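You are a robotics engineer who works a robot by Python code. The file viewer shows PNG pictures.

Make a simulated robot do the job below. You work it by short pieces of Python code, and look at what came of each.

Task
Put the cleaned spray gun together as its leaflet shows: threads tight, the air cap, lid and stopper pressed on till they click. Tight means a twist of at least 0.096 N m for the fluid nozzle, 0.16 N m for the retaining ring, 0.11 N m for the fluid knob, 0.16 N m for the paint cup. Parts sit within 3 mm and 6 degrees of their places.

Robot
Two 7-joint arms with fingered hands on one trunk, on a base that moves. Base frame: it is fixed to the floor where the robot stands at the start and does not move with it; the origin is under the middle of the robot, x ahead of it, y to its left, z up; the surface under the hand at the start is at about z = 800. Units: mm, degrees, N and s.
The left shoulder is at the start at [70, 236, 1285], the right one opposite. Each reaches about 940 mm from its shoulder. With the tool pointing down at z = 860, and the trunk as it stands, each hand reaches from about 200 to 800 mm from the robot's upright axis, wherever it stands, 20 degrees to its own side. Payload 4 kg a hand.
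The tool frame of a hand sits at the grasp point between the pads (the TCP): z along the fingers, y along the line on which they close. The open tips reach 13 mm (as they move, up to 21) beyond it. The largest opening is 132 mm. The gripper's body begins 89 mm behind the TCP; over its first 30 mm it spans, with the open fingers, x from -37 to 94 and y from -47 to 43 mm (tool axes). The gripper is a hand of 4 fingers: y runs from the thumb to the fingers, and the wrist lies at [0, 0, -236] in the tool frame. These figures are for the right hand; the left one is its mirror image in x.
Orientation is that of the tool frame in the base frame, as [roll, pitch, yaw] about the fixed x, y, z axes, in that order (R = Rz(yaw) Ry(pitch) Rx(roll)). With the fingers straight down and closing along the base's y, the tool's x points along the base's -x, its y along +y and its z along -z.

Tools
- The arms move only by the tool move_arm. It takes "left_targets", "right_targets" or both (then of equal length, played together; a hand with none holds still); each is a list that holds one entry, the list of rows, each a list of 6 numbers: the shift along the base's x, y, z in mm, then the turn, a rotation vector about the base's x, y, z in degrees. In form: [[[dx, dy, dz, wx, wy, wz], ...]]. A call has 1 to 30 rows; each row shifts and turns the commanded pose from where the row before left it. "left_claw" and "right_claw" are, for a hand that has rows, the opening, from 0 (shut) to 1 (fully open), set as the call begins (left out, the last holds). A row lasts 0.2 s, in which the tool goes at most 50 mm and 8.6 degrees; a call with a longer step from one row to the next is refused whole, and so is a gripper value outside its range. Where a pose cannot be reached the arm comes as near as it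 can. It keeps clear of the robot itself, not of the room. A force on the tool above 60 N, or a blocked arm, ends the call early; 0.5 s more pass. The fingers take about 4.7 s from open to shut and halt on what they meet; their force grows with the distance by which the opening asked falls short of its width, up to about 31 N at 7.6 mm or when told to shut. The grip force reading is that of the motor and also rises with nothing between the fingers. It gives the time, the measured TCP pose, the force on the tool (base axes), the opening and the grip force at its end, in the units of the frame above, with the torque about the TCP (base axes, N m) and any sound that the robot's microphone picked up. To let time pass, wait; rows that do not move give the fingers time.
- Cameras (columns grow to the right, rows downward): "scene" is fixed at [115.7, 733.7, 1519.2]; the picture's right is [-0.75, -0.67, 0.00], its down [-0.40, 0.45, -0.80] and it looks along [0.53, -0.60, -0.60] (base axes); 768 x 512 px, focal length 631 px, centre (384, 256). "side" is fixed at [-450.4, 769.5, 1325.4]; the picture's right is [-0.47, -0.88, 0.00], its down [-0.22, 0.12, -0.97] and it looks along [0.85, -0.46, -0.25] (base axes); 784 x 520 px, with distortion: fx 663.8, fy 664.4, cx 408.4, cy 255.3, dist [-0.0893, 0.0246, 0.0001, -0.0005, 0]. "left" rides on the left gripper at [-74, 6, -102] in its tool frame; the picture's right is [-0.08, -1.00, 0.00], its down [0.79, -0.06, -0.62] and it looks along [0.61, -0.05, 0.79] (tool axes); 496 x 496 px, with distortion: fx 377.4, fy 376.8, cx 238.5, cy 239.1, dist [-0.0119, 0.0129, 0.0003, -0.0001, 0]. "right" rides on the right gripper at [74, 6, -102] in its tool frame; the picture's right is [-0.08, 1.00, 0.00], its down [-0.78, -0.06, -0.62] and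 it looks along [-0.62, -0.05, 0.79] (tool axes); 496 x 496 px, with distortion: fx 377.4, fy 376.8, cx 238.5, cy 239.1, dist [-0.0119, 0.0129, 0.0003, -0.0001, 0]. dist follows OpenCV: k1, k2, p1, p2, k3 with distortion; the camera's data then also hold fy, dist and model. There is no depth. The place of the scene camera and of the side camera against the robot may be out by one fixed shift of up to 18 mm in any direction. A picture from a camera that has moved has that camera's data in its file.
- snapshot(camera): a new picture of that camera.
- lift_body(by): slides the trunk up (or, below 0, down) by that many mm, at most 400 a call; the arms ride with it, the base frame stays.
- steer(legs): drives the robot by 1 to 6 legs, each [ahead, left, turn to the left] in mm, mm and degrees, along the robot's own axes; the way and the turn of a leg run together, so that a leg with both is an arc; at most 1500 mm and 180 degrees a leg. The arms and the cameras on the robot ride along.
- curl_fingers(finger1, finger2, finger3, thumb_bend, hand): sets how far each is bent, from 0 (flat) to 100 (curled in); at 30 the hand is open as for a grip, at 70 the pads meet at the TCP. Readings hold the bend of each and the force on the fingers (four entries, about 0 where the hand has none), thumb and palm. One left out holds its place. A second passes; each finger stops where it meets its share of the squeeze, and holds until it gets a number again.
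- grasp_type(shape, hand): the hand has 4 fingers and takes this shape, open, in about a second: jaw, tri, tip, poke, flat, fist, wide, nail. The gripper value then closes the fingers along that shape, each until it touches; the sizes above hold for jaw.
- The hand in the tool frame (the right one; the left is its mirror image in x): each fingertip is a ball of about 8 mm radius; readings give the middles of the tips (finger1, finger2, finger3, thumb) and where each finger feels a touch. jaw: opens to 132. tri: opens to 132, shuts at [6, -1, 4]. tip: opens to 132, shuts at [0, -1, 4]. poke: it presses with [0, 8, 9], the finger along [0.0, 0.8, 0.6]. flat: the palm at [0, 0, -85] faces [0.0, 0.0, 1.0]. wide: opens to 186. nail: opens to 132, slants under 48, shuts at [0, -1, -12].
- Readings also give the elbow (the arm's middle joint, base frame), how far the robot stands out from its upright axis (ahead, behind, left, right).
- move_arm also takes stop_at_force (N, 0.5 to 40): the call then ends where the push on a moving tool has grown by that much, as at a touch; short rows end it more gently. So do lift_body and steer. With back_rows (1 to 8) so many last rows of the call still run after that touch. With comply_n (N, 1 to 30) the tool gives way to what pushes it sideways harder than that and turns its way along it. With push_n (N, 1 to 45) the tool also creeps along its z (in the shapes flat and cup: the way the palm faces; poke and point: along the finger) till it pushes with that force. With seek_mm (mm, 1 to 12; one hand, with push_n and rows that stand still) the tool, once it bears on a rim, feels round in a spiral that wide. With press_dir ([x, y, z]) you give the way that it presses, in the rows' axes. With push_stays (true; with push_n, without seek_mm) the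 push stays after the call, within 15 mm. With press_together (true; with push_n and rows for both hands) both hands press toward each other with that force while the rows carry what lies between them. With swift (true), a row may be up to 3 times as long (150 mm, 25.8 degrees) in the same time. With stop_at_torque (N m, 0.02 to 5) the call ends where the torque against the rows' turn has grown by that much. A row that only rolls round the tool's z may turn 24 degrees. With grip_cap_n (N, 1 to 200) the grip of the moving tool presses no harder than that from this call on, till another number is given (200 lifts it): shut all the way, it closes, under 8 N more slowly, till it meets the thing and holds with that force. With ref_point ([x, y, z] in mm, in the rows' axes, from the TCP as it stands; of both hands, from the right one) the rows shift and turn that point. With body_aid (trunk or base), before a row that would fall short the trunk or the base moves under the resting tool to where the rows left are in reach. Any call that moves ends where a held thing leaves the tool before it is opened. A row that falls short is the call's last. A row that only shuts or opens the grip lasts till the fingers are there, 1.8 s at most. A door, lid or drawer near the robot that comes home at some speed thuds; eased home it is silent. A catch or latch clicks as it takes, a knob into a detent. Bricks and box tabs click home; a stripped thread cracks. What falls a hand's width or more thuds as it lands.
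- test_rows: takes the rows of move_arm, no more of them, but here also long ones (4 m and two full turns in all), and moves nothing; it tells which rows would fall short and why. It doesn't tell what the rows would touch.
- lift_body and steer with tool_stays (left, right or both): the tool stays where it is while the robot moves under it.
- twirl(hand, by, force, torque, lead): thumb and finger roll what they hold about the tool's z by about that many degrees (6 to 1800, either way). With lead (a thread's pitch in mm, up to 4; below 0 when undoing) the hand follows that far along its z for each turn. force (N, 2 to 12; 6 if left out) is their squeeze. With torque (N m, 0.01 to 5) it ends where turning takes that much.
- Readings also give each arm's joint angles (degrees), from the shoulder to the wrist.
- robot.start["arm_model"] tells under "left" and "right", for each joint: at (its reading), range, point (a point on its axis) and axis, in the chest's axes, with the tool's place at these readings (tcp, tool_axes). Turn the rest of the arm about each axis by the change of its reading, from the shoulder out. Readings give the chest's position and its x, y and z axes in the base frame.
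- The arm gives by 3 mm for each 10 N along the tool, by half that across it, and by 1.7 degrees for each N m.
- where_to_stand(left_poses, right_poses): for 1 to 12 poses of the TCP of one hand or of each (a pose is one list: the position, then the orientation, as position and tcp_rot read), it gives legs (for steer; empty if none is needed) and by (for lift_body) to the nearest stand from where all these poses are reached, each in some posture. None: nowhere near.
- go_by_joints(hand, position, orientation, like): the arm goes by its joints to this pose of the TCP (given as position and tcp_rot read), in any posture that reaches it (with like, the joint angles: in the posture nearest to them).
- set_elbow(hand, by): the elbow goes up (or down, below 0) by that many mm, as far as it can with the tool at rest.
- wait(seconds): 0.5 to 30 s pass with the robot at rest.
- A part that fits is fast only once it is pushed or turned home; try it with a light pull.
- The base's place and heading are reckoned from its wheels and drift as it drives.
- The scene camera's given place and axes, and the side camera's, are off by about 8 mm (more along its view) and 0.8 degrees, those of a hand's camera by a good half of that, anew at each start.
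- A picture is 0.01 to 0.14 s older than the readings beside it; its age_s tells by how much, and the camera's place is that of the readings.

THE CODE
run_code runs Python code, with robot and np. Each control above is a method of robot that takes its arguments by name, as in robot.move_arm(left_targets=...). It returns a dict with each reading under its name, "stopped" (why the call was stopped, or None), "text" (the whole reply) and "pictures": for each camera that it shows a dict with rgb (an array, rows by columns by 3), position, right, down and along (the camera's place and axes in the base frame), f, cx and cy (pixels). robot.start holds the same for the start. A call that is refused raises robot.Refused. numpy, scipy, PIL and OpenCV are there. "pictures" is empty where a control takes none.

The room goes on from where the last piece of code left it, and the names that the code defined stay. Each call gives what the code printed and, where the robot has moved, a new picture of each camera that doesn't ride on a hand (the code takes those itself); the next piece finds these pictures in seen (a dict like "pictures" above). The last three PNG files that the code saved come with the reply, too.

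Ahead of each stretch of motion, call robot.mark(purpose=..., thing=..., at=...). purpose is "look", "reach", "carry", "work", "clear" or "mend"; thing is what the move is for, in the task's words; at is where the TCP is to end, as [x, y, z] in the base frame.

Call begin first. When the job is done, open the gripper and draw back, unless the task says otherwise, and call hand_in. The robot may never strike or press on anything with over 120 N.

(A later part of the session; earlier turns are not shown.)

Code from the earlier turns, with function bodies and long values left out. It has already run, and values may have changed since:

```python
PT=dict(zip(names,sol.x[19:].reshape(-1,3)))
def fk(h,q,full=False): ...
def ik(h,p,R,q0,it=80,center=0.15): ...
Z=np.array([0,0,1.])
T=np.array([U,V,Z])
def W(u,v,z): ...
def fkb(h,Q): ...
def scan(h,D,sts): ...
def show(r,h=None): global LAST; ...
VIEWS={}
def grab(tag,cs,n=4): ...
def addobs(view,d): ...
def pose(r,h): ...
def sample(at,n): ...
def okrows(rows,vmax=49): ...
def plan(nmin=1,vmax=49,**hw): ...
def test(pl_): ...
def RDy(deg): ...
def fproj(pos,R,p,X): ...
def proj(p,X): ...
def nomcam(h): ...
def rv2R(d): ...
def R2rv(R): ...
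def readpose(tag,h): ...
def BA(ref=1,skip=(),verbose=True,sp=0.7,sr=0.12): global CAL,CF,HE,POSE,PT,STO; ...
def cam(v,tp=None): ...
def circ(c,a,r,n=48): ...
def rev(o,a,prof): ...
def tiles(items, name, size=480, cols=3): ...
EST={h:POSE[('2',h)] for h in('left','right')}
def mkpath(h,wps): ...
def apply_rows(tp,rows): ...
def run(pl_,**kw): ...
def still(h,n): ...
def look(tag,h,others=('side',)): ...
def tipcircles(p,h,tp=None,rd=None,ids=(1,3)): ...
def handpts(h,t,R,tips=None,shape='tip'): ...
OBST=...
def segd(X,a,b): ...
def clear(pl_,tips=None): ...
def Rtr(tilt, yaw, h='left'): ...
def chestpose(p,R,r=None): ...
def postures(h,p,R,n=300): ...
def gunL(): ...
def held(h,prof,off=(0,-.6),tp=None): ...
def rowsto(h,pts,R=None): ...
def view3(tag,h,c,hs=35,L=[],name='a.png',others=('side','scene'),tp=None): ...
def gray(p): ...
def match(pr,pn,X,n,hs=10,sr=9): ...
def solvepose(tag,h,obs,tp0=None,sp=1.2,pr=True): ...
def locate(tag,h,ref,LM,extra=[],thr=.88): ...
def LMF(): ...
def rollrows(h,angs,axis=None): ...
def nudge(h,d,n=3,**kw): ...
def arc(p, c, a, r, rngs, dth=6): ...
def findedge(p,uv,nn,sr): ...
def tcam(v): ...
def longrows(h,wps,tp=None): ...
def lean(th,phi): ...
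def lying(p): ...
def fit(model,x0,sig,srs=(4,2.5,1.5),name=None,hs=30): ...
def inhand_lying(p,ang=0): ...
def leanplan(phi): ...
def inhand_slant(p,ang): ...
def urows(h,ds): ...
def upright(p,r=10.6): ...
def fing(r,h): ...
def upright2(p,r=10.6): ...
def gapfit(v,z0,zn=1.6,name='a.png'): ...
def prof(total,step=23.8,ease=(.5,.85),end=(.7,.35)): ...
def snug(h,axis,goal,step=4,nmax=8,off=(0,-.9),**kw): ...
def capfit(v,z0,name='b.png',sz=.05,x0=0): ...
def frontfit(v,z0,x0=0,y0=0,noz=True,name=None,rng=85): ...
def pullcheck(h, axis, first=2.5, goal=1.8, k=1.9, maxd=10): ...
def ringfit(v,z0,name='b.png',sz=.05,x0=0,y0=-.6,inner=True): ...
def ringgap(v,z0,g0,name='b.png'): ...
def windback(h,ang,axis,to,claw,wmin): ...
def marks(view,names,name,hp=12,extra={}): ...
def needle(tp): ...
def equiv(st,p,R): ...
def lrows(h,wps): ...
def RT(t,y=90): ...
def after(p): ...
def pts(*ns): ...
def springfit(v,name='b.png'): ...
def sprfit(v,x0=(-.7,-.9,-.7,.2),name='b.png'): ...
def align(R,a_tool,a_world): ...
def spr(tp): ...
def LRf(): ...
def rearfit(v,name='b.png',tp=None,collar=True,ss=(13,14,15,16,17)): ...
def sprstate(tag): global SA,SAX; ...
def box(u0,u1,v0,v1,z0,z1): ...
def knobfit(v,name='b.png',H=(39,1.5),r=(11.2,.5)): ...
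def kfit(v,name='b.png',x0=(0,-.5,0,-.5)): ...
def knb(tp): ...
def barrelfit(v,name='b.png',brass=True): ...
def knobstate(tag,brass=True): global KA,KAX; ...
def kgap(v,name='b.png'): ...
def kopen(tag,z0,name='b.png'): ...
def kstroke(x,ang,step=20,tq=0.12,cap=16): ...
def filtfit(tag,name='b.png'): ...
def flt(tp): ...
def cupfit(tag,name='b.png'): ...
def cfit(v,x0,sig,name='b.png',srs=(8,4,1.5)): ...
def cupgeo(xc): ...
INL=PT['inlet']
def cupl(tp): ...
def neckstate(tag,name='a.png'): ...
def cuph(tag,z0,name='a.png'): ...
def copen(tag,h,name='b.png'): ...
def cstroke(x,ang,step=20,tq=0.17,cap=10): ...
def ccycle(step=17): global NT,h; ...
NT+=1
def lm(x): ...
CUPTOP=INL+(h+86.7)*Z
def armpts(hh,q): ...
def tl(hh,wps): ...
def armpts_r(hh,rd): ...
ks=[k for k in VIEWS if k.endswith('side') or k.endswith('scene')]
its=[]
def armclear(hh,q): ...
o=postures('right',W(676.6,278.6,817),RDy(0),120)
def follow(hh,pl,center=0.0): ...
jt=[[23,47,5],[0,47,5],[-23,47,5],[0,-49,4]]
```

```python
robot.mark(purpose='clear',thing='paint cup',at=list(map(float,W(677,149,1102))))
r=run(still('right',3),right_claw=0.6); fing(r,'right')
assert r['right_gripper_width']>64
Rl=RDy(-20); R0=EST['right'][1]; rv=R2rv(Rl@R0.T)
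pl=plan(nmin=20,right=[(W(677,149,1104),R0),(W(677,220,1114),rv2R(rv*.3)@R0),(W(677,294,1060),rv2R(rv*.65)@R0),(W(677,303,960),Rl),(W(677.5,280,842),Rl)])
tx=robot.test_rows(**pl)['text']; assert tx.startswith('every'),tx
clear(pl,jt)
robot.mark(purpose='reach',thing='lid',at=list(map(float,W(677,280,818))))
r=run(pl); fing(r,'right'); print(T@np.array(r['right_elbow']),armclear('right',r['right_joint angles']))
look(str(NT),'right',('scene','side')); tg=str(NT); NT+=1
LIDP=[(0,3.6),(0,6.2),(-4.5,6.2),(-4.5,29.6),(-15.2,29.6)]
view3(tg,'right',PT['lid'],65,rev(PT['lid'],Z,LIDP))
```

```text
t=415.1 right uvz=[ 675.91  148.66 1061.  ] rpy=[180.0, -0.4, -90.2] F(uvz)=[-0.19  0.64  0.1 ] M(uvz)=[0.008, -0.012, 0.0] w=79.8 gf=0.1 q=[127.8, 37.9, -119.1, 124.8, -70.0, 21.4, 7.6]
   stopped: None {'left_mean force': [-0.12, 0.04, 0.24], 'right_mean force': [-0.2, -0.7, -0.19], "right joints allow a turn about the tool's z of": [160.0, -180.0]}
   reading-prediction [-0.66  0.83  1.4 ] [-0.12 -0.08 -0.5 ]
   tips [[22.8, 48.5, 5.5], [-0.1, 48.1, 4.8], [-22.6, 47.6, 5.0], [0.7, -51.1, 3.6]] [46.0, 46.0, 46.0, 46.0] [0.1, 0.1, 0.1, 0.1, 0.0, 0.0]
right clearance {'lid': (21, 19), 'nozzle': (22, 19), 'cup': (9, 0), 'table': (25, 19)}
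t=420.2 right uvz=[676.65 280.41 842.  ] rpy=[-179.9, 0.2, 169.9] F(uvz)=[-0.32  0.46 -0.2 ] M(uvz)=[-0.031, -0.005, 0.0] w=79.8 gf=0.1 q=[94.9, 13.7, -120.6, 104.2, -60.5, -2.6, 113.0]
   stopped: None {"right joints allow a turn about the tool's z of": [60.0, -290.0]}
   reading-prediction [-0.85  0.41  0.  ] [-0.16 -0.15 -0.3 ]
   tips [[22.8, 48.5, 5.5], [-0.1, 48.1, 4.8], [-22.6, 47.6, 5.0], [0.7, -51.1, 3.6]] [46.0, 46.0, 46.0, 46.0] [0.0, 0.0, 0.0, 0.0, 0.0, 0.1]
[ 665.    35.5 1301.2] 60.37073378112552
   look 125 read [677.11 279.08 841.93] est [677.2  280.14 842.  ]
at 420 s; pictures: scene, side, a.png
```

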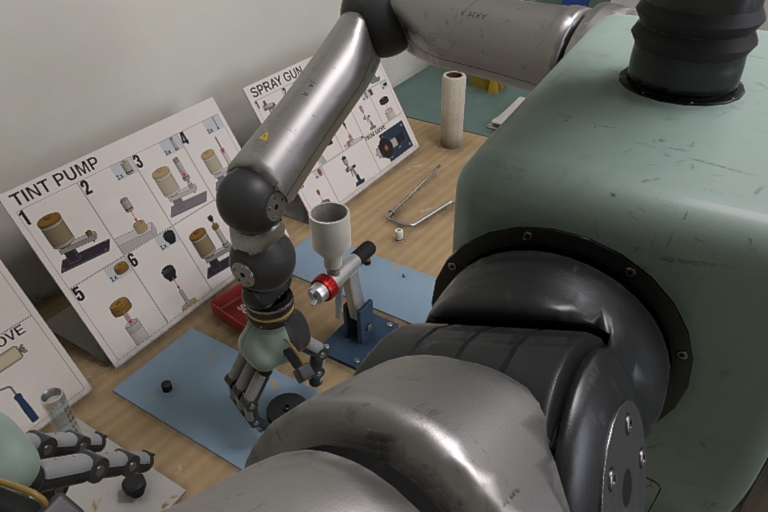

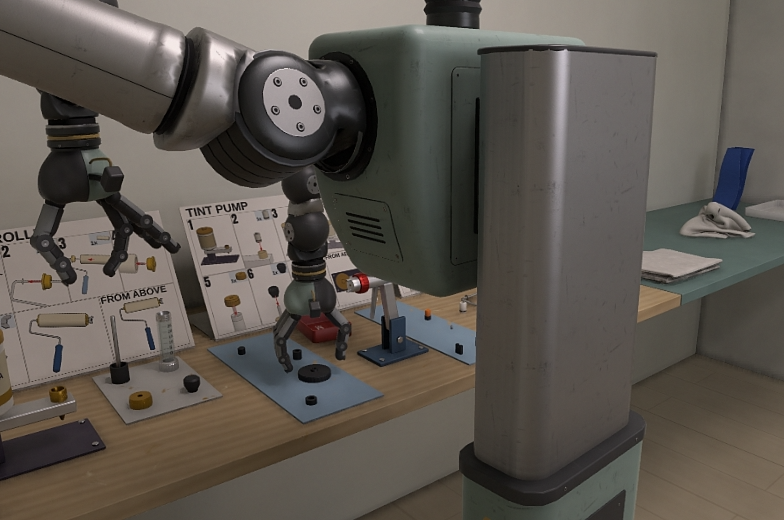

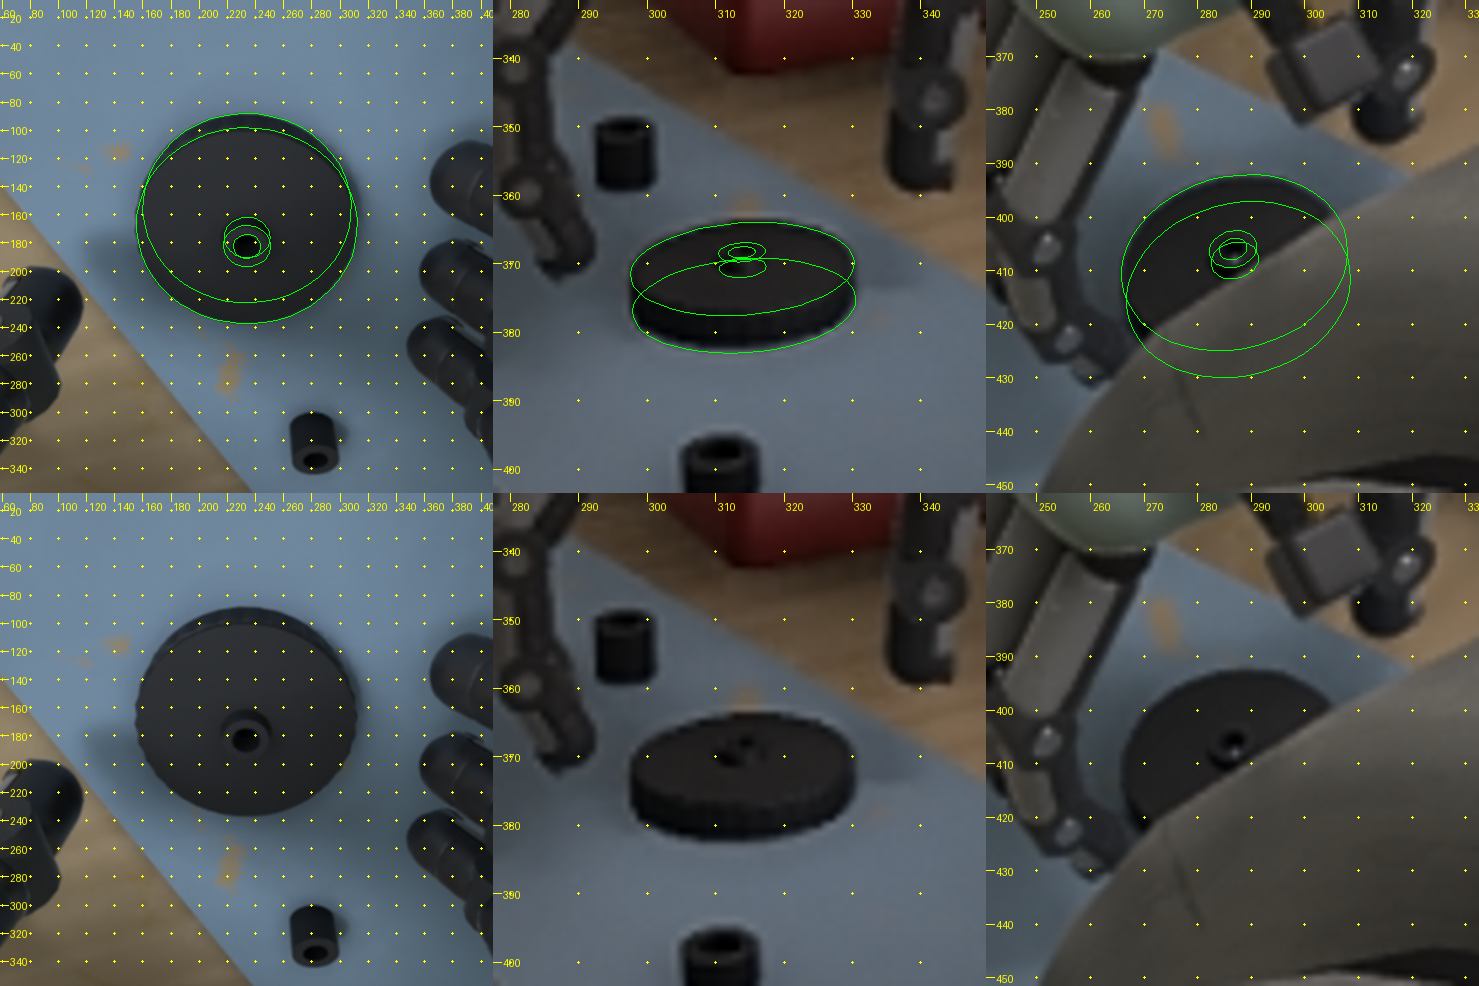

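```python
def lidfit(tag,o,ax=None,sig=(3,3,2,.005,.005),name='b.png',srs=(5,3,1.5)):
    p=tcam(tag+'_right')
    def m(x):
        a=np.r_[x[3],x[4],1]; a/=np.linalg.norm(a); o=x[:3]
        return [(p,o,a,3.58,[(0,354)]),(p,o+4.5*a,a,29.55,[(115,245)]),(p,o+15.2*a,a,29.55,[(-50,50)])]
    ax=np.array([0,0,1.]) if ax is None else ax
    return fit(m,np.r_[o,ax[:2]],sig,srs=srs,name=name,hs=48)
t,R=readpose(tg,'right')[:2]
x=lidfit(tg,R.T@(PT['lid']-t),R.T@-Z); c=t+R@x[:3]; print(T@c)
goal=c-R@np.array([-.3,-1.2,0]); goal[2]=819.0
d=T@(goal-(t+EST['right'][0])/2); print(d)
r=run(urows('right',[(d[0]*.5,d[1]*.5,d[2]*.35),(d[0]*.5,d[1]*.5,d[2]*.35),(0,0,d[2]*.2),(0,0,d[2]*.1),(0,0,0)]),right_claw=0.53,stop_at_force=4); fing(r,'right')
look(str(NT),'right',('scene','side')); tg=str(NT); NT+=1
t,R=readpose(tg,'right')[:2]; x=lidfit(tg,R.T@(c-t),R.T@-Z)
ps=cam(tg+'_side'); tiles([(ps,c,60,tipcircles(ps,'right',(t,R),ids=(0,1,2,3)),.7),(ps,c,60,[],.7)],'a.png',size=740,cols=2)
```

```text
fit [ 0.56 -0.86 22.86  0.01  0.  ] sd [0.17 0.07 0.32 0.   0.  ] rms 0.21 [60, 22, 17]
[676.35 278.4  819.08]
[ -0.67   0.02 -22.97]
t=421.6 right uvz=[678.45 281.4  820.3 ] rpy=[-179.9, 0.2, 170.0] F(uvz)=[ 0.36 -0.27  0.2 ] M(uvz)=[0.008, -0.012, -0.01] w=71.0 gf=0.0 q=[92.3, 12.8, -121.6, 101.6, -59.2, -4.1, 111.5]
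   stopped: None {"right joints allow a turn about the tool's z of": [70.0, -290.0]}
   reading-prediction [1.92 1.24 1.27] [-0.08 -0.08 -0.05]
   tips [[23.9, 43.3, 4.5], [0.3, 42.3, 4.8], [-23.1, 43.0, 5.2], [0.2, -45.0, 4.5]] [49.0, 49.0, 49.0, 48.0] [0.1, 0.0, 0.0, 0.0, 0.0, 0.1]
   look 126 read [679.   280.92 820.23] est [676.72 280.29 819.16]
fit [ 1.26 -2.53  0.54  0.01  0.  ] sd [0.15 0.06 0.24 0.   0.  ] rms 0.22 [60, 22, 17]
at 422 s; pictures: scene, side, b.png, a.png
```

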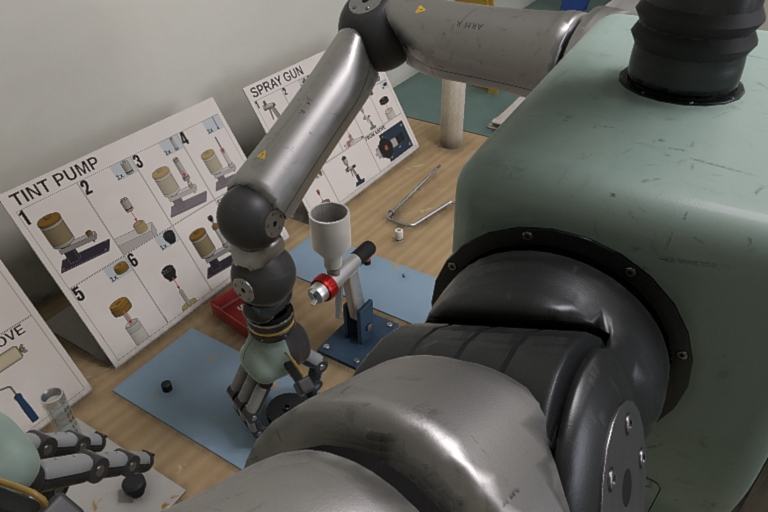

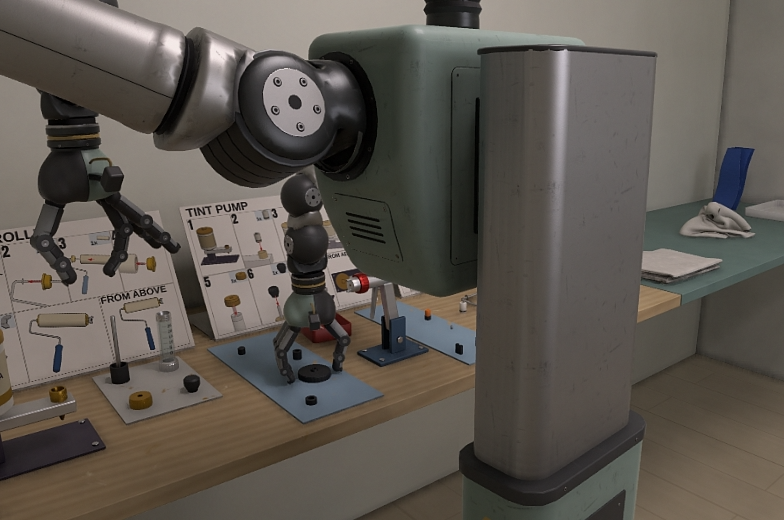

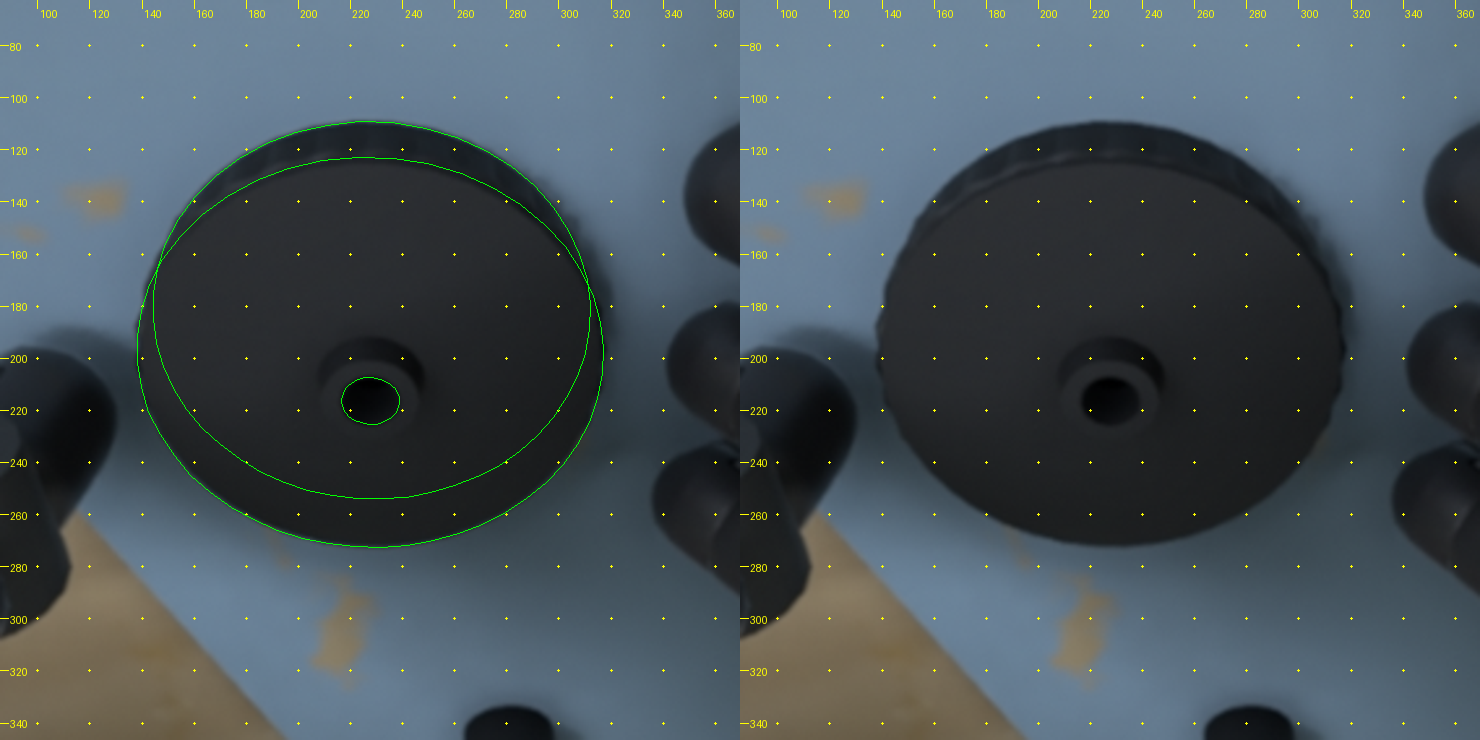

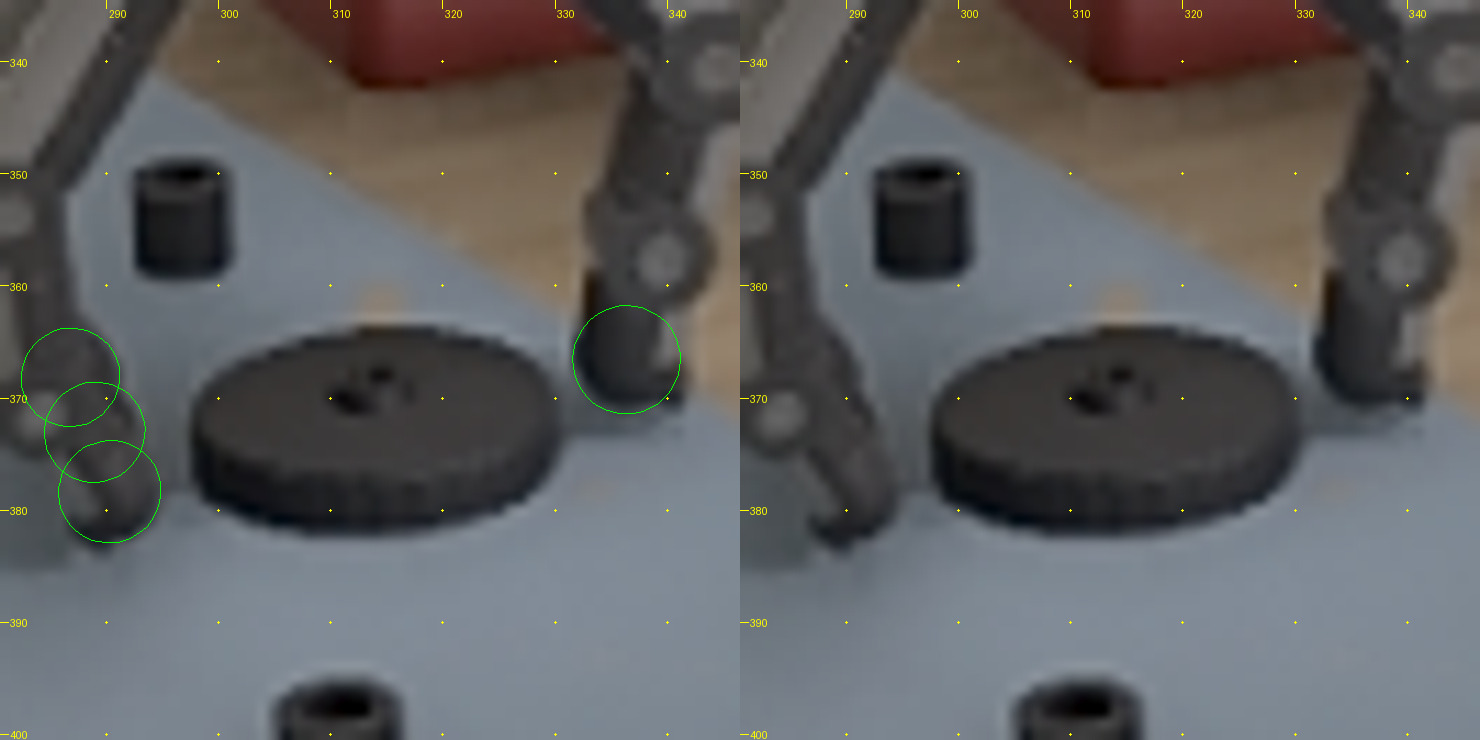

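```python
d=T@(R@np.array([1.4,-1.2,0])); d[2]=-1.9
r=nudge('right',tuple(d),n=1)
look(str(NT),'right',()); tg=str(NT); NT+=1
t,R=readpose(tg,'right')[:2]; x=lidfit(tg,R.T@(c-t),R.T@-Z,name=None)
if x[2]<-0.3 and r['right_contact_force'][2]<4:
    r=run(still('right',5),right_claw=0,grip_cap_n=12); fing(r,'right')
    if sum(a is not None for a in r.get('right_touch',[]))<4: r=run(still('right',3)); fing(r,'right')
    look(str(NT),'right',('side',)); tg=str(NT); NT+=1
    t,R=readpose(tg,'right')[:2]; x=lidfit(tg,x[:3],R.T@-Z,sig=(3,3,2,.03,.03))
    ps=cam(tg+'_side'); tiles([(ps,c,60,rev(c,Z,LIDP),.7),(ps,c,60,[],.7)],'a.png',size=740,cols=2)
```

```text
t=422.5 right uvz=[677.2 280.1 818.6] rpy=[180.0, 0.2, 169.9] F(uvz)=[ 0.86 -0.87  1.6 ] M(uvz)=[0.071, -0.003, -0.02] w=70.5 gf=0.0 q=[92.1, 13.0, -121.7, 101.9, -59.0, -4.4, 111.6]
   stopped: None {'right_touch': [[24.1, 45.4, 14.2], None, None, None], "right joints allow a turn about the tool's z of": [70.0, -290.0]}
   reading-prediction [2.21 0.46 1.34] [ 0.05 -0.07 -0.12]
   look 127 read [677.11 279.87 818.22] est [675.22 279.69 817.39]
fit [-0.09 -1.43 -0.76  0.01  0.  ] sd [0.15 0.07 0.24 0.   0.  ] rms 0.23 [60, 22, 17]
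t=426.7 right uvz=[676.7 280.7 818.7] rpy=[180.0, 0.2, 169.8] F(uvz)=[0.48 1.54 3.  ] M(uvz)=[0.028, -0.015, 0.02] w=47.4 gf=12.0 q=[92.1, 12.9, -121.6, 101.9, -59.0, -4.5, 111.6]
   stopped: None {'left_mean force': [0.01, 0.04, -0.08], 'right_mean force': [0.63, 1.56, 3.2], 'right_touch': [[20.6, 20.5, 7.0], [-1.6, 29.2, 7.5], [-19.3, 21.6, 6.5], [1.0, -28.7, 4.8]], "right joints allow a turn about the tool's z of": [70.0, -290.0]}
   reading-prediction [1.49 1.01 1.31] [ 0.03 -0.04 -0.16]
   tips [[23.0, 26.2, 5.0], [0.7, 35.5, 5.2], [-23.1, 25.7, 5.0], [0.2, -36.1, 3.8]] [59.0, 54.0, 59.0, 54.0] [4.9, 3.8, 4.0, 0.0, 10.2, 0.0]
   look 128 read [676.63 279.43 818.61] est [675.36 279.79 817.52]
fit [ 0.18 -0.47 -0.74  0.01  0.01] sd [0.16 0.07 0.25 0.01 0.01] rms 0.19 [60, 20, 17]
at 427 s; pictures: scene, side, b.png, a.png
```

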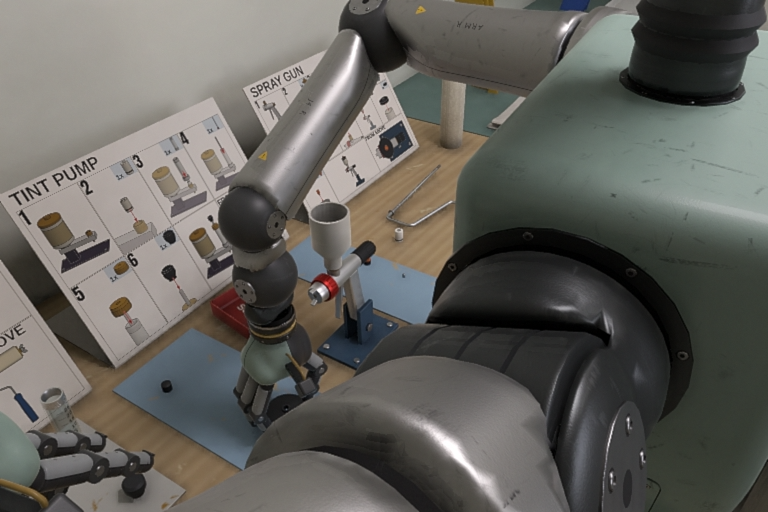

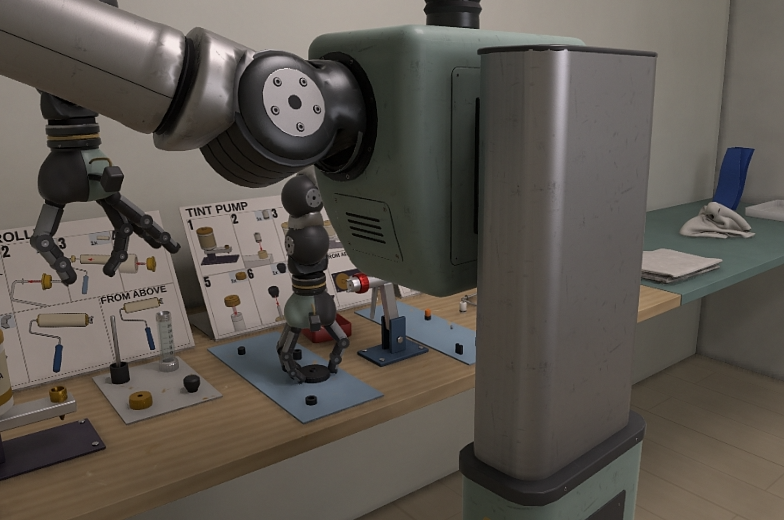

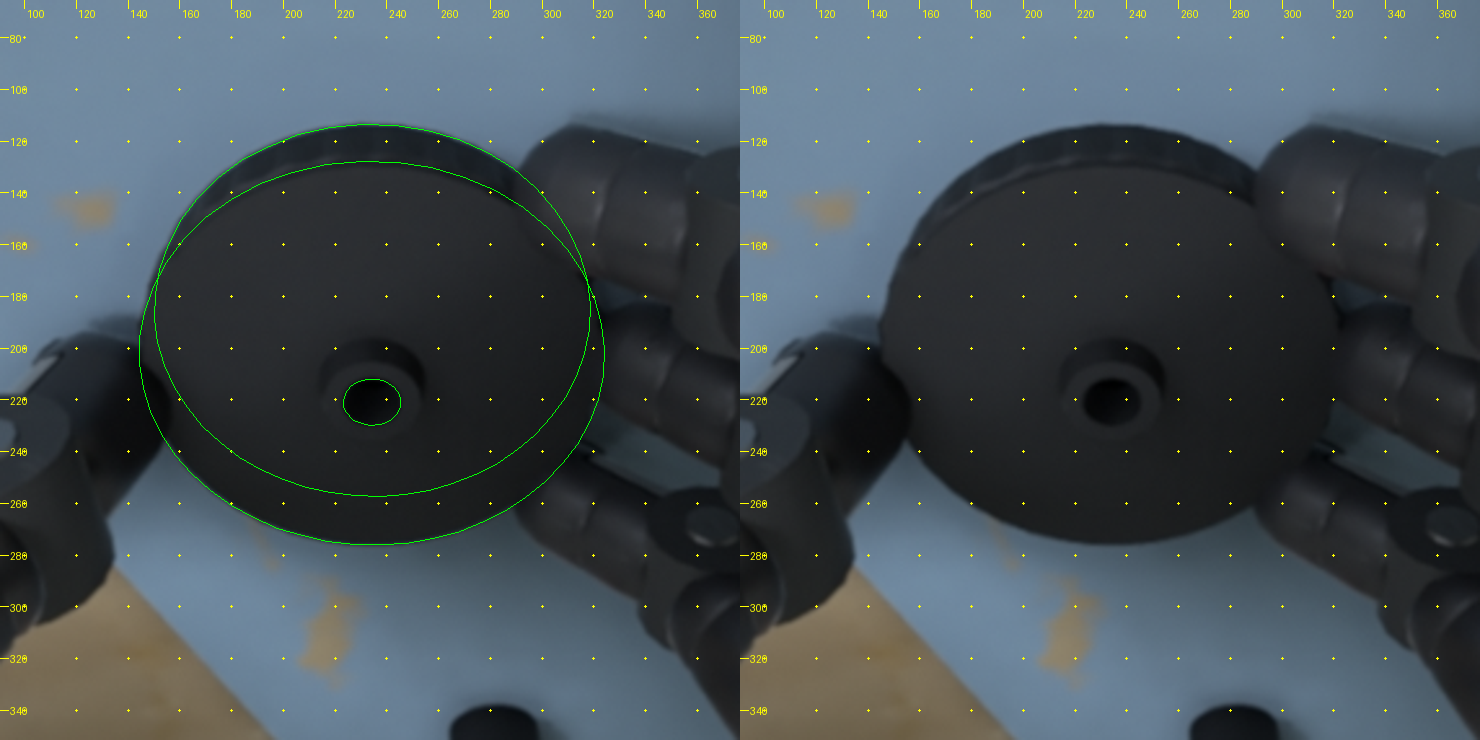

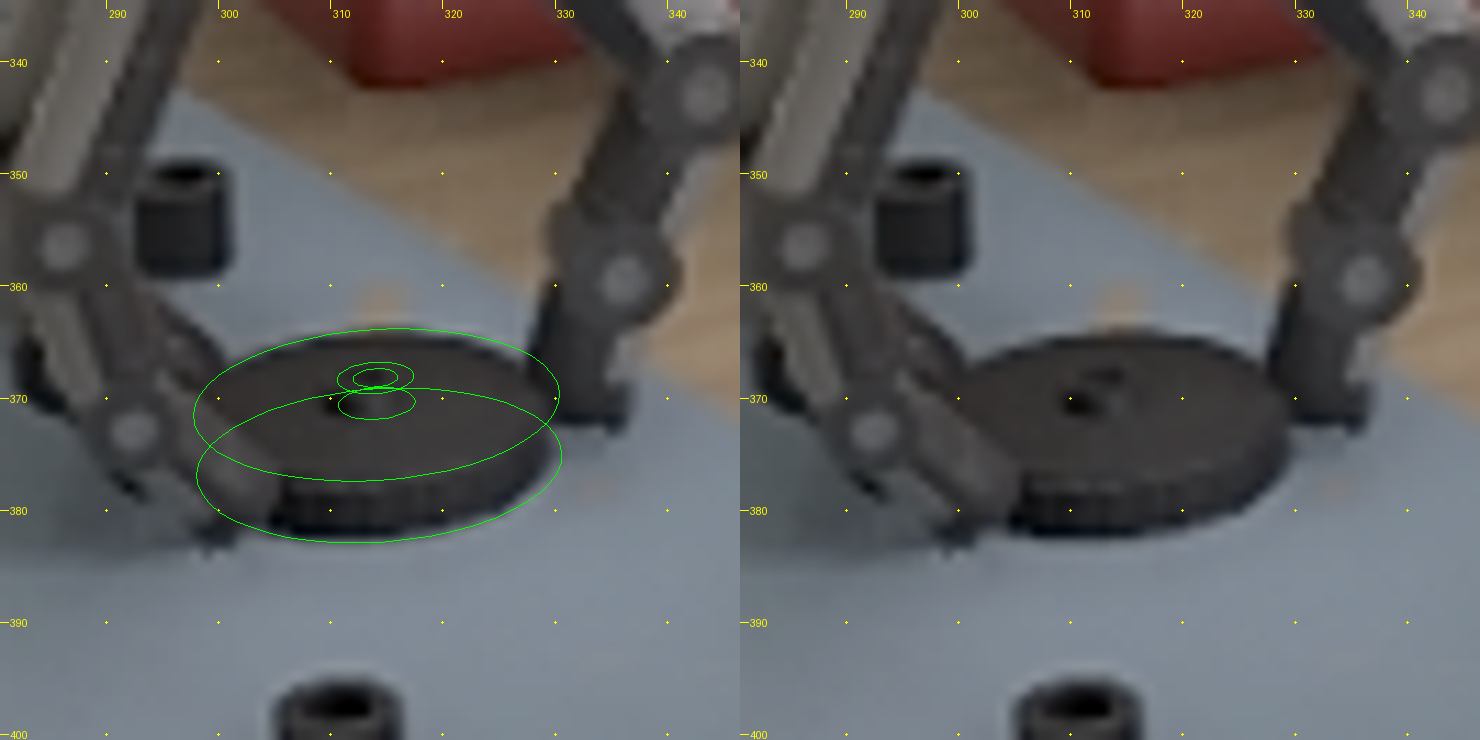

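```python
OBST.pop('lid',None)
t,R=readpose(tg,'right')[:2]; EST['right']=(t+np.array([0,0,-.8]),EST['right'][1])
xl=x.copy(); Rl=RDy(-20)
g=CUPTOP-Rl@np.array([xl[0],xl[1],0]); g[2]=1102; print(T@g)
pl=plan(nmin=20,right=[(W(677,281,850),Rl),(W(677,298,950),Rl),(W(677,285,1075),Rl),(W(678,225,1122),Rl),(g+W(0,8,14),Rl),(g,Rl)])
tx=robot.test_rows(**pl)['text']; assert tx.startswith('every'),tx
clear(pl); print(follow('right',pl)[:,-1].round())
robot.mark(purpose='carry',thing='lid',at=list(map(float,g-18*Z)))
r=run(pl); fing(r,'right')
look(str(NT),'right',('scene',)); tg=str(NT); NT+=1
t,R=readpose(tg,'right')[:2]; xl=lidfit(tg,xl[:3],np.r_[xl[3:],1],sig=(3,3,2,.03,.03))
o=t+R@xl[:3]; a=R@np.r_[xl[3:],1]; print(T@o,T@a)
view3(tg,'right',CUPTOP+12*Z,50,rev(o,-a,LIDP)+rev(CUPTOP,Z,[(0,26.9),(0,24.35)]),others=('scene',))
```

```text
[ 679.04  150.29 1102.  ]
right clearance {'nozzle': (23, 1), 'cup': (12, 19), 'table': (6, 0)}
[ 58.  62.  65.  70.  77.  86.  95. 106. 119. 133. 147. 159. 169. 175. 176. 170. 163. 158. 150. 142.]
t=431.2 right uvz=[ 677.45  153.86 1101.7 ] rpy=[179.8, -0.2, 170.0] F(uvz)=[-0.33 -0.14  0.2 ] M(uvz)=[0.006, -0.021, -0.04] w=47.1 gf=11.6 q=[134.4, 37.0, -119.7, 123.5, -69.9, 28.1, 106.7]
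   stopped: None {'right_touch': [[18.7, 21.4, 6.6], [-1.5, 27.9, 7.9], [-18.0, 21.3, 7.3], [0.8, -29.9, 4.7]], "right joints allow a turn about the tool's z of": [60.0, -280.0]}
   reading-prediction [-1.58  3.58 -0.3 ] [ 0.26  0.12 -0.2 ]
   tips [[22.8, 25.0, 5.2], [0.9, 35.2, 4.8], [-23.3, 25.8, 5.4], [0.2, -36.1, 3.8]] [60.0, 54.0, 60.0, 54.0] [4.2, 3.3, 3.4, 0.0, 10.3, 0.1]
   look 129 read [ 678.31  152.74 1100.71] est [ 677.45  153.86 1101.7 ]
fit [ 0.22 -0.94 -0.33  0.02  0.01] sd [0.17 0.07 0.29 0.01 0.01] rms 0.22 [51, 18, 15]
[ 677.78  151.93 1101.04] [-0.02  0.02 -1.  ]
at 431 s; pictures: scene, side, b.png, a.png
```

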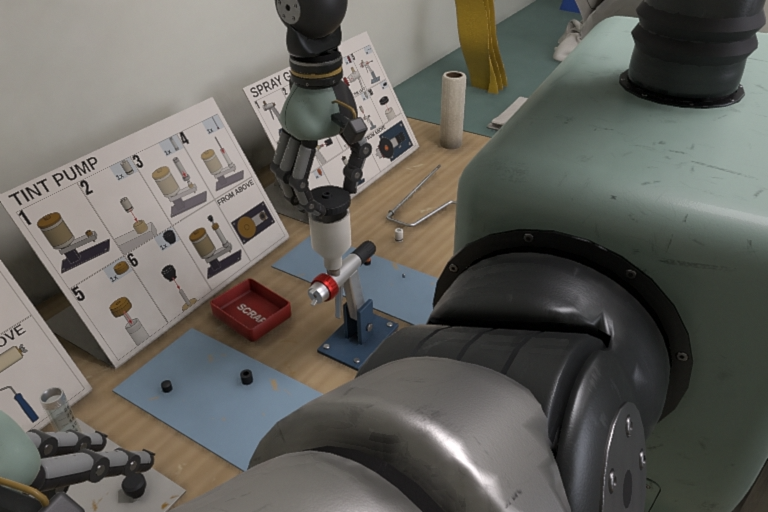

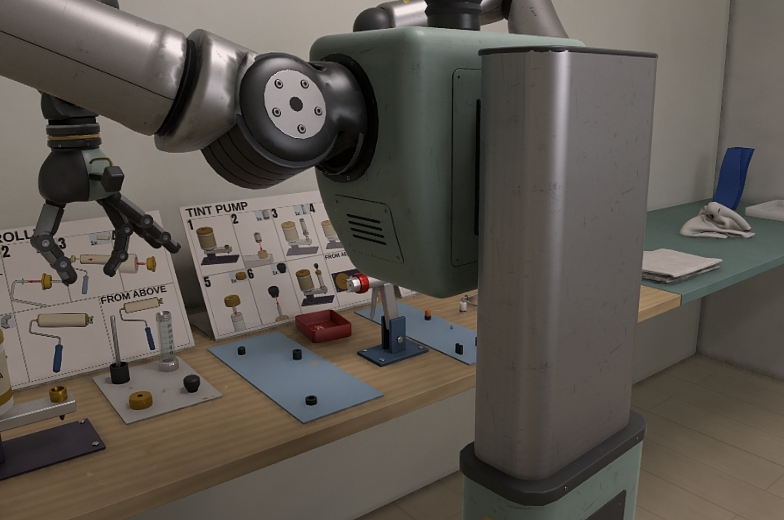

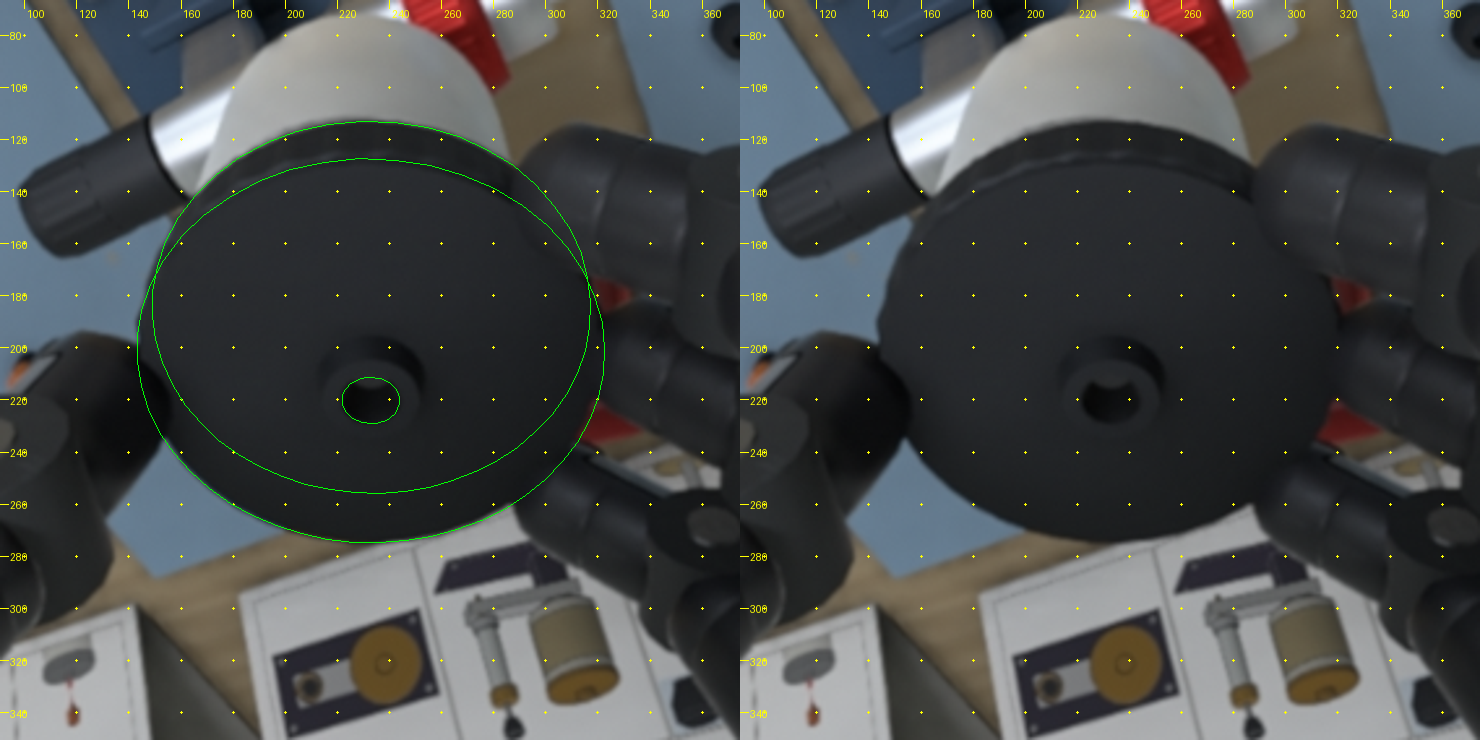

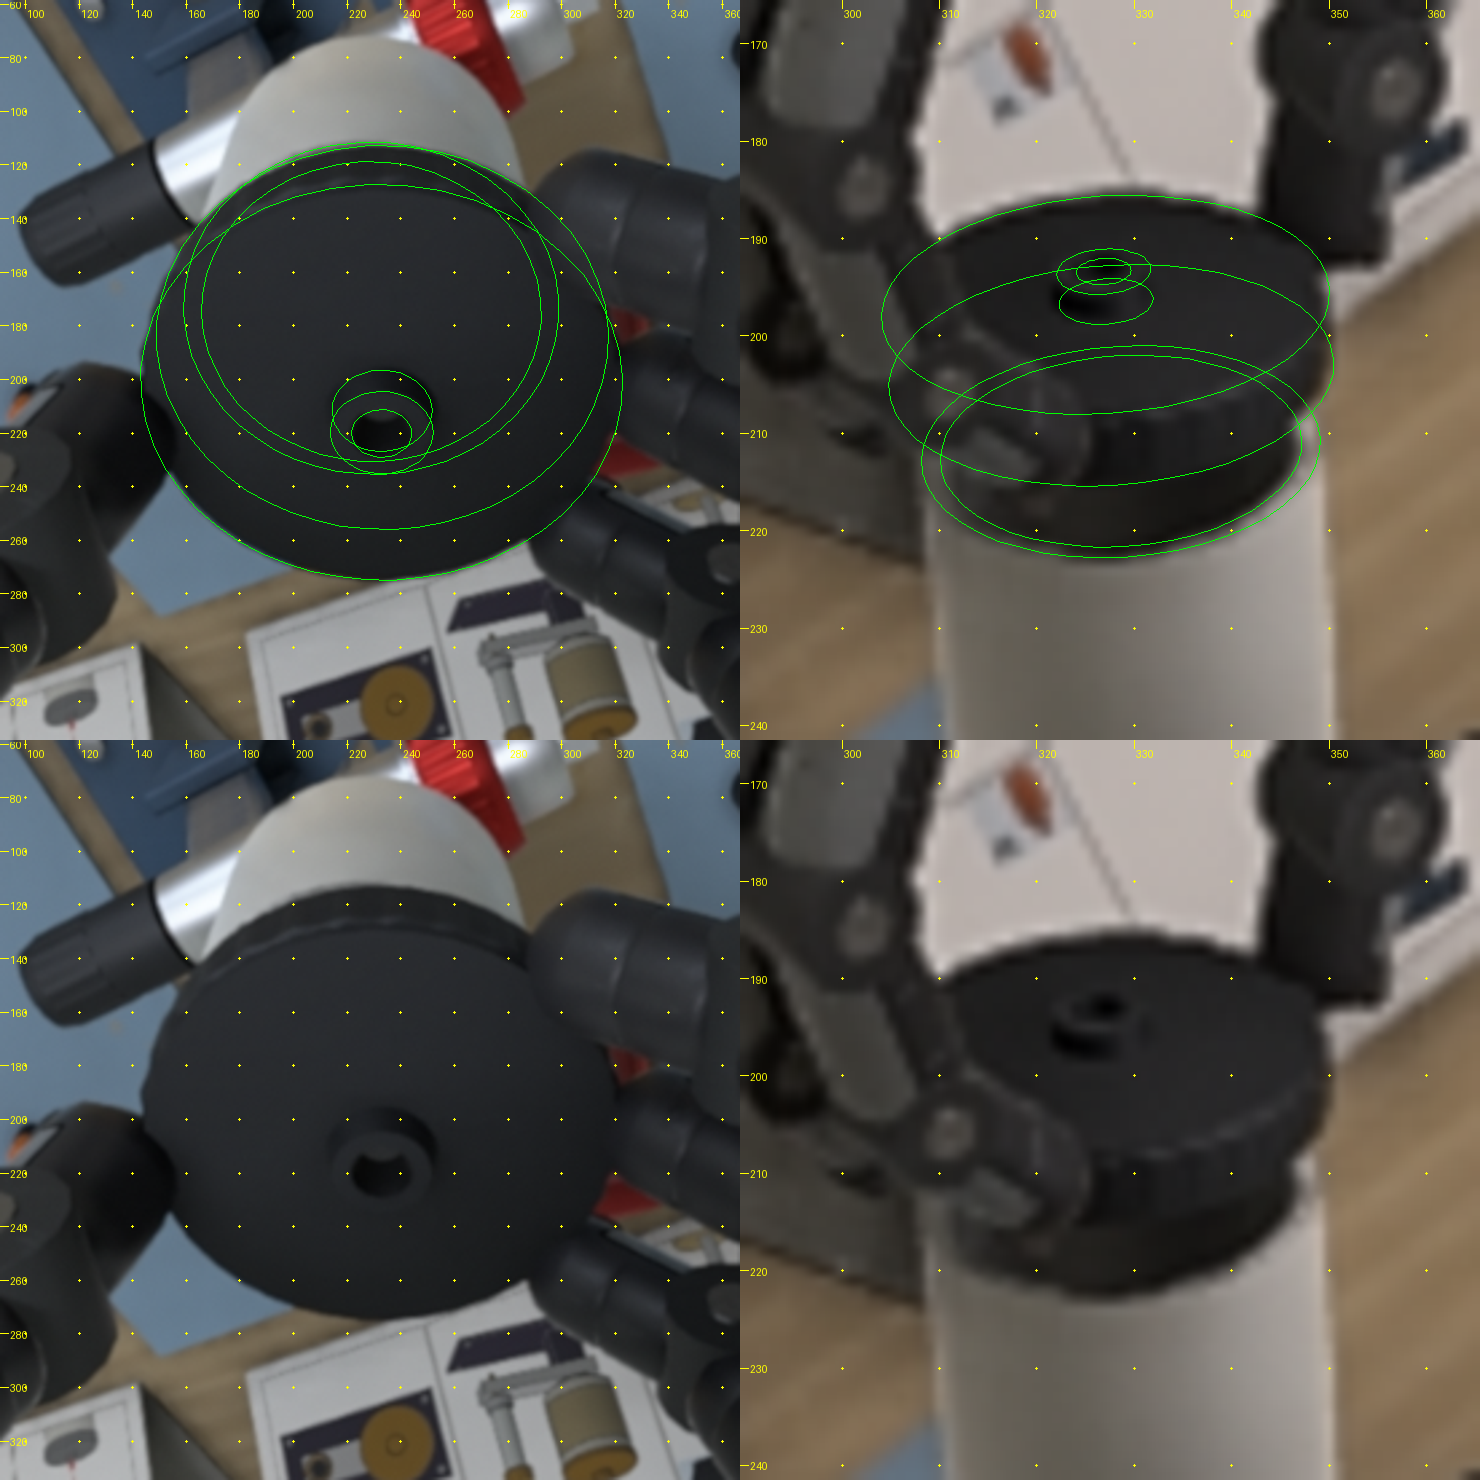

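```python
# calibrate the shoulder from open-cup views
cal=[]
for tag in ['122','121','119','117']:
    p=tcam(tag+'_right'); t,R=readpose(tag,'right')[:2]; ax=R.T@-Z; o=R.T@(CUPTOP+1*Z-t)
    x=fit(lambda x:[(p,x[:3],ax,24.35,[(0,354)])],o,[3,3,3],srs=(6,3,1.5)); o=x
    x=fit(lambda x:[(p,o+ax*x[0],ax,x[1],[(-55,55)])],[48,26.9],[3,.3],srs=(6,3,1.5)); cal.append(x)
SH=np.mean(cal,0); print(SH)
def cupin(tag,name=None):
    p=tcam(tag+'_right'); t,R=readpose(tag,'right')[:2]; ax=R.T@-Z; o=R.T@(CUPTOP-t)
    x=fit(lambda x:[(p,x+ax*SH[0],ax,SH[1],[(-58,58)])],o,[3,3,.5],srs=(6,3,1.5),name=name,hs=45)
    print('   expected',o,' world',T@(t+R@x)); return x
xc=cupin(tg,'a.png'); t,R=readpose(tg,'right')[:2]
lb=xl[:3]+15.2*np.r_[xl[3:],1]; print('lid bottom',lb,'needed shift uvz',T@R@(xc-lb))
```

```text
fit [ -1.01  -1.65 -10.33] sd [0.14 0.07 0.18] rms 0.15 [60]
fit [50.26 26.97] sd [0.89 0.23] rms 0.22 [18]
fit [ -1.7    3.16 -10.19] sd [0.14 0.07 0.18] rms 0.16 [58]
fit [50.08 27.05] sd [0.92 0.24] rms 0.23 [16]
fit [ -3.41   0.28 -11.88] sd [0.14 0.07 0.18] rms 0.16 [59]
fit [49.91 26.97] sd [0.88 0.23] rms 0.28 [18]
fit [ -1.65  -2.69 -12.42] sd [0.14 0.07 0.18] rms 0.16 [58]
fit [50.31 26.99] sd [0.9  0.23] rms 0.29 [19]
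[50.14 26.99]
fit [-1.43 -3.14 28.55] sd [0.18 0.2  0.5 ] rms 0.22 [19]
   expected [-1.44 -2.6  28.56]  world [ 678.51  149.4  1072.15]
lid bottom [ 0.57 -0.82 14.87] needed shift uvz [  1.05  -2.81 -13.69]
at 431 s; pictures: a.png
```

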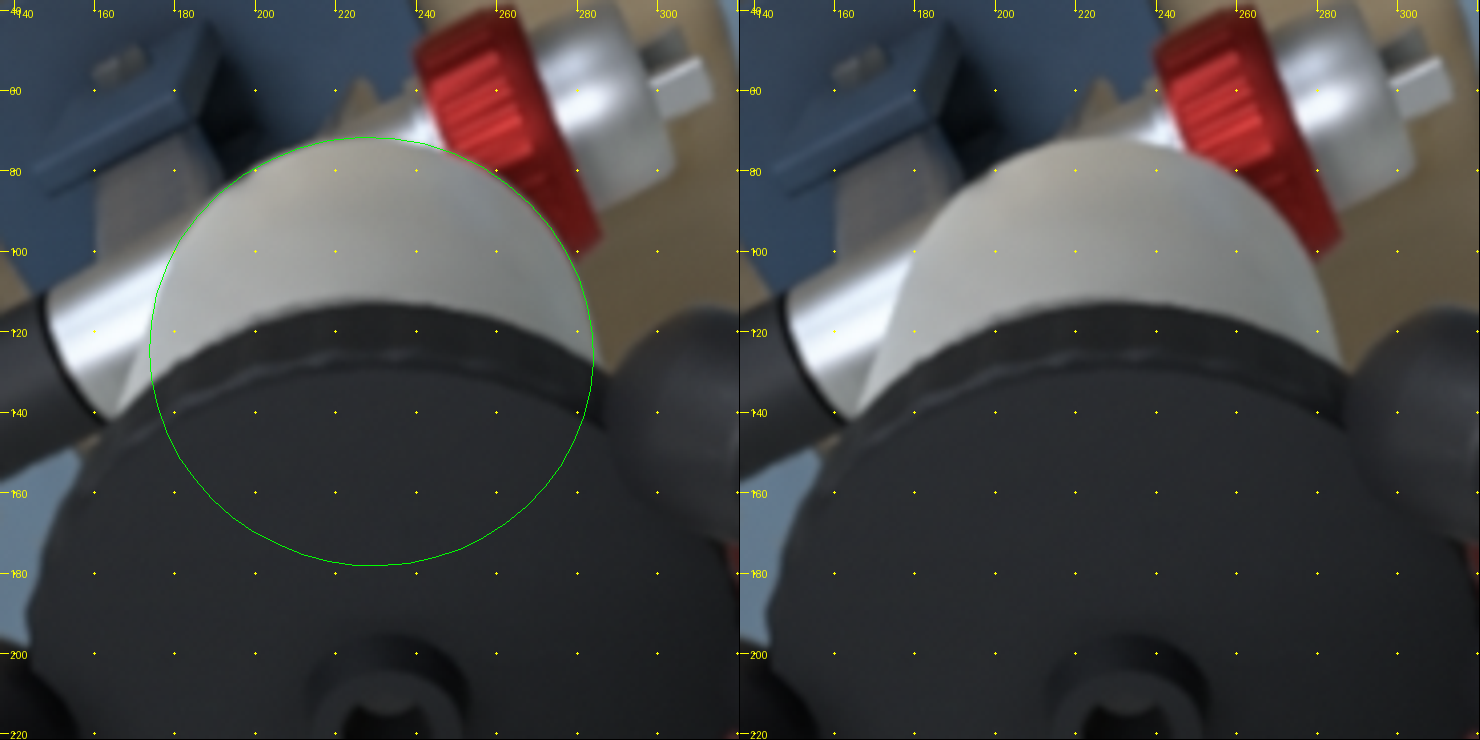

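```python
a=R@np.r_[xl[3]-.007,xl[4],1]; rv=np.degrees(np.cross(a,-Z))*.7; print(T@rv)
rows=[list(map(float,np.r_[W(.6,-1.7,-5),rv*.5])),list(map(float,np.r_[W(.3,-1.0,-4),rv*.5])),list(map(float,np.r_[W(0,0,-1.5),0,0,0])),[0]*6]
r=run({'right_targets':[rows]})
def lidstate(name='a.png'):
    global NT,tg,xl
    look(str(NT),'right',('scene',)); tg=str(NT); NT+=1
    t,R=readpose(tg,'right')[:2]; xl=lidfit(tg,xl[:3],np.r_[xl[3:],1],sig=(3,3,2,.03,.03),name=None); xc=cupin(tg)
    o=t+R@xl[:3]; a=R@np.r_[xl[3:],1]; print('lid top',T@o,'axis',np.round(T@a,3).tolist())
    lb=xl[:3]+15.2*np.r_[xl[3:],1]; d=T@R@(xc-lb); print('needed shift uvz',d)
    view3(tg,'right',CUPTOP+5*Z,50,rev(CUPTOP,Z,[(o[2]-CUPTOP[2]-4.5,29.6),(o[2]-CUPTOP[2]-15.2,29.6),(-50.1,27)]),others=('scene',),name=name)
    return d
d=lidstate()
```

```text
[-0.66 -0.57  0.  ]
t=432.2 right uvz=[ 680.13  149.52 1091.9 ] rpy=[-179.6, 0.4, 170.1] F(uvz)=[ 0.83 -0.45  0.6 ] M(uvz)=[0.024, -0.035, -0.03] w=46.6 gf=11.9 q=[133.3, 36.8, -120.3, 123.8, -69.9, 26.3, 106.8]
   stopped: None {'right_touch': [[19.0, 20.9, 7.0], [-1.0, 28.6, 6.8], [-19.2, 20.2, 8.0], [1.3, -29.8, 4.5]], "right joints allow a turn about the tool's z of": [60.0, -280.0]}
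   reading-prediction [ 1.77 -1.64  0.7 ] [-0.11  0.22  0.1 ]
   look 130 read [ 680.24  149.16 1091.1 ] est [ 678.53  151.   1091.27]
fit [ 0.27 -0.89 -0.02  0.01  0.  ] sd [0.17 0.07 0.27 0.01 0.01] rms 0.22 [60, 18, 16]
fit [ 1.56  0.36 18.94] sd [0.17 0.19 0.5 ] rms 0.28 [19]
   expected [ 1.83  0.32 18.94]  world [ 678.97  149.85 1072.15]
lid top [ 679.68  148.42 1091.12] axis [-0.001, -0.006, -1.0]
needed shift uvz [-0.69  1.53 -3.78]
at 432 s; pictures: scene, side, a.png
```

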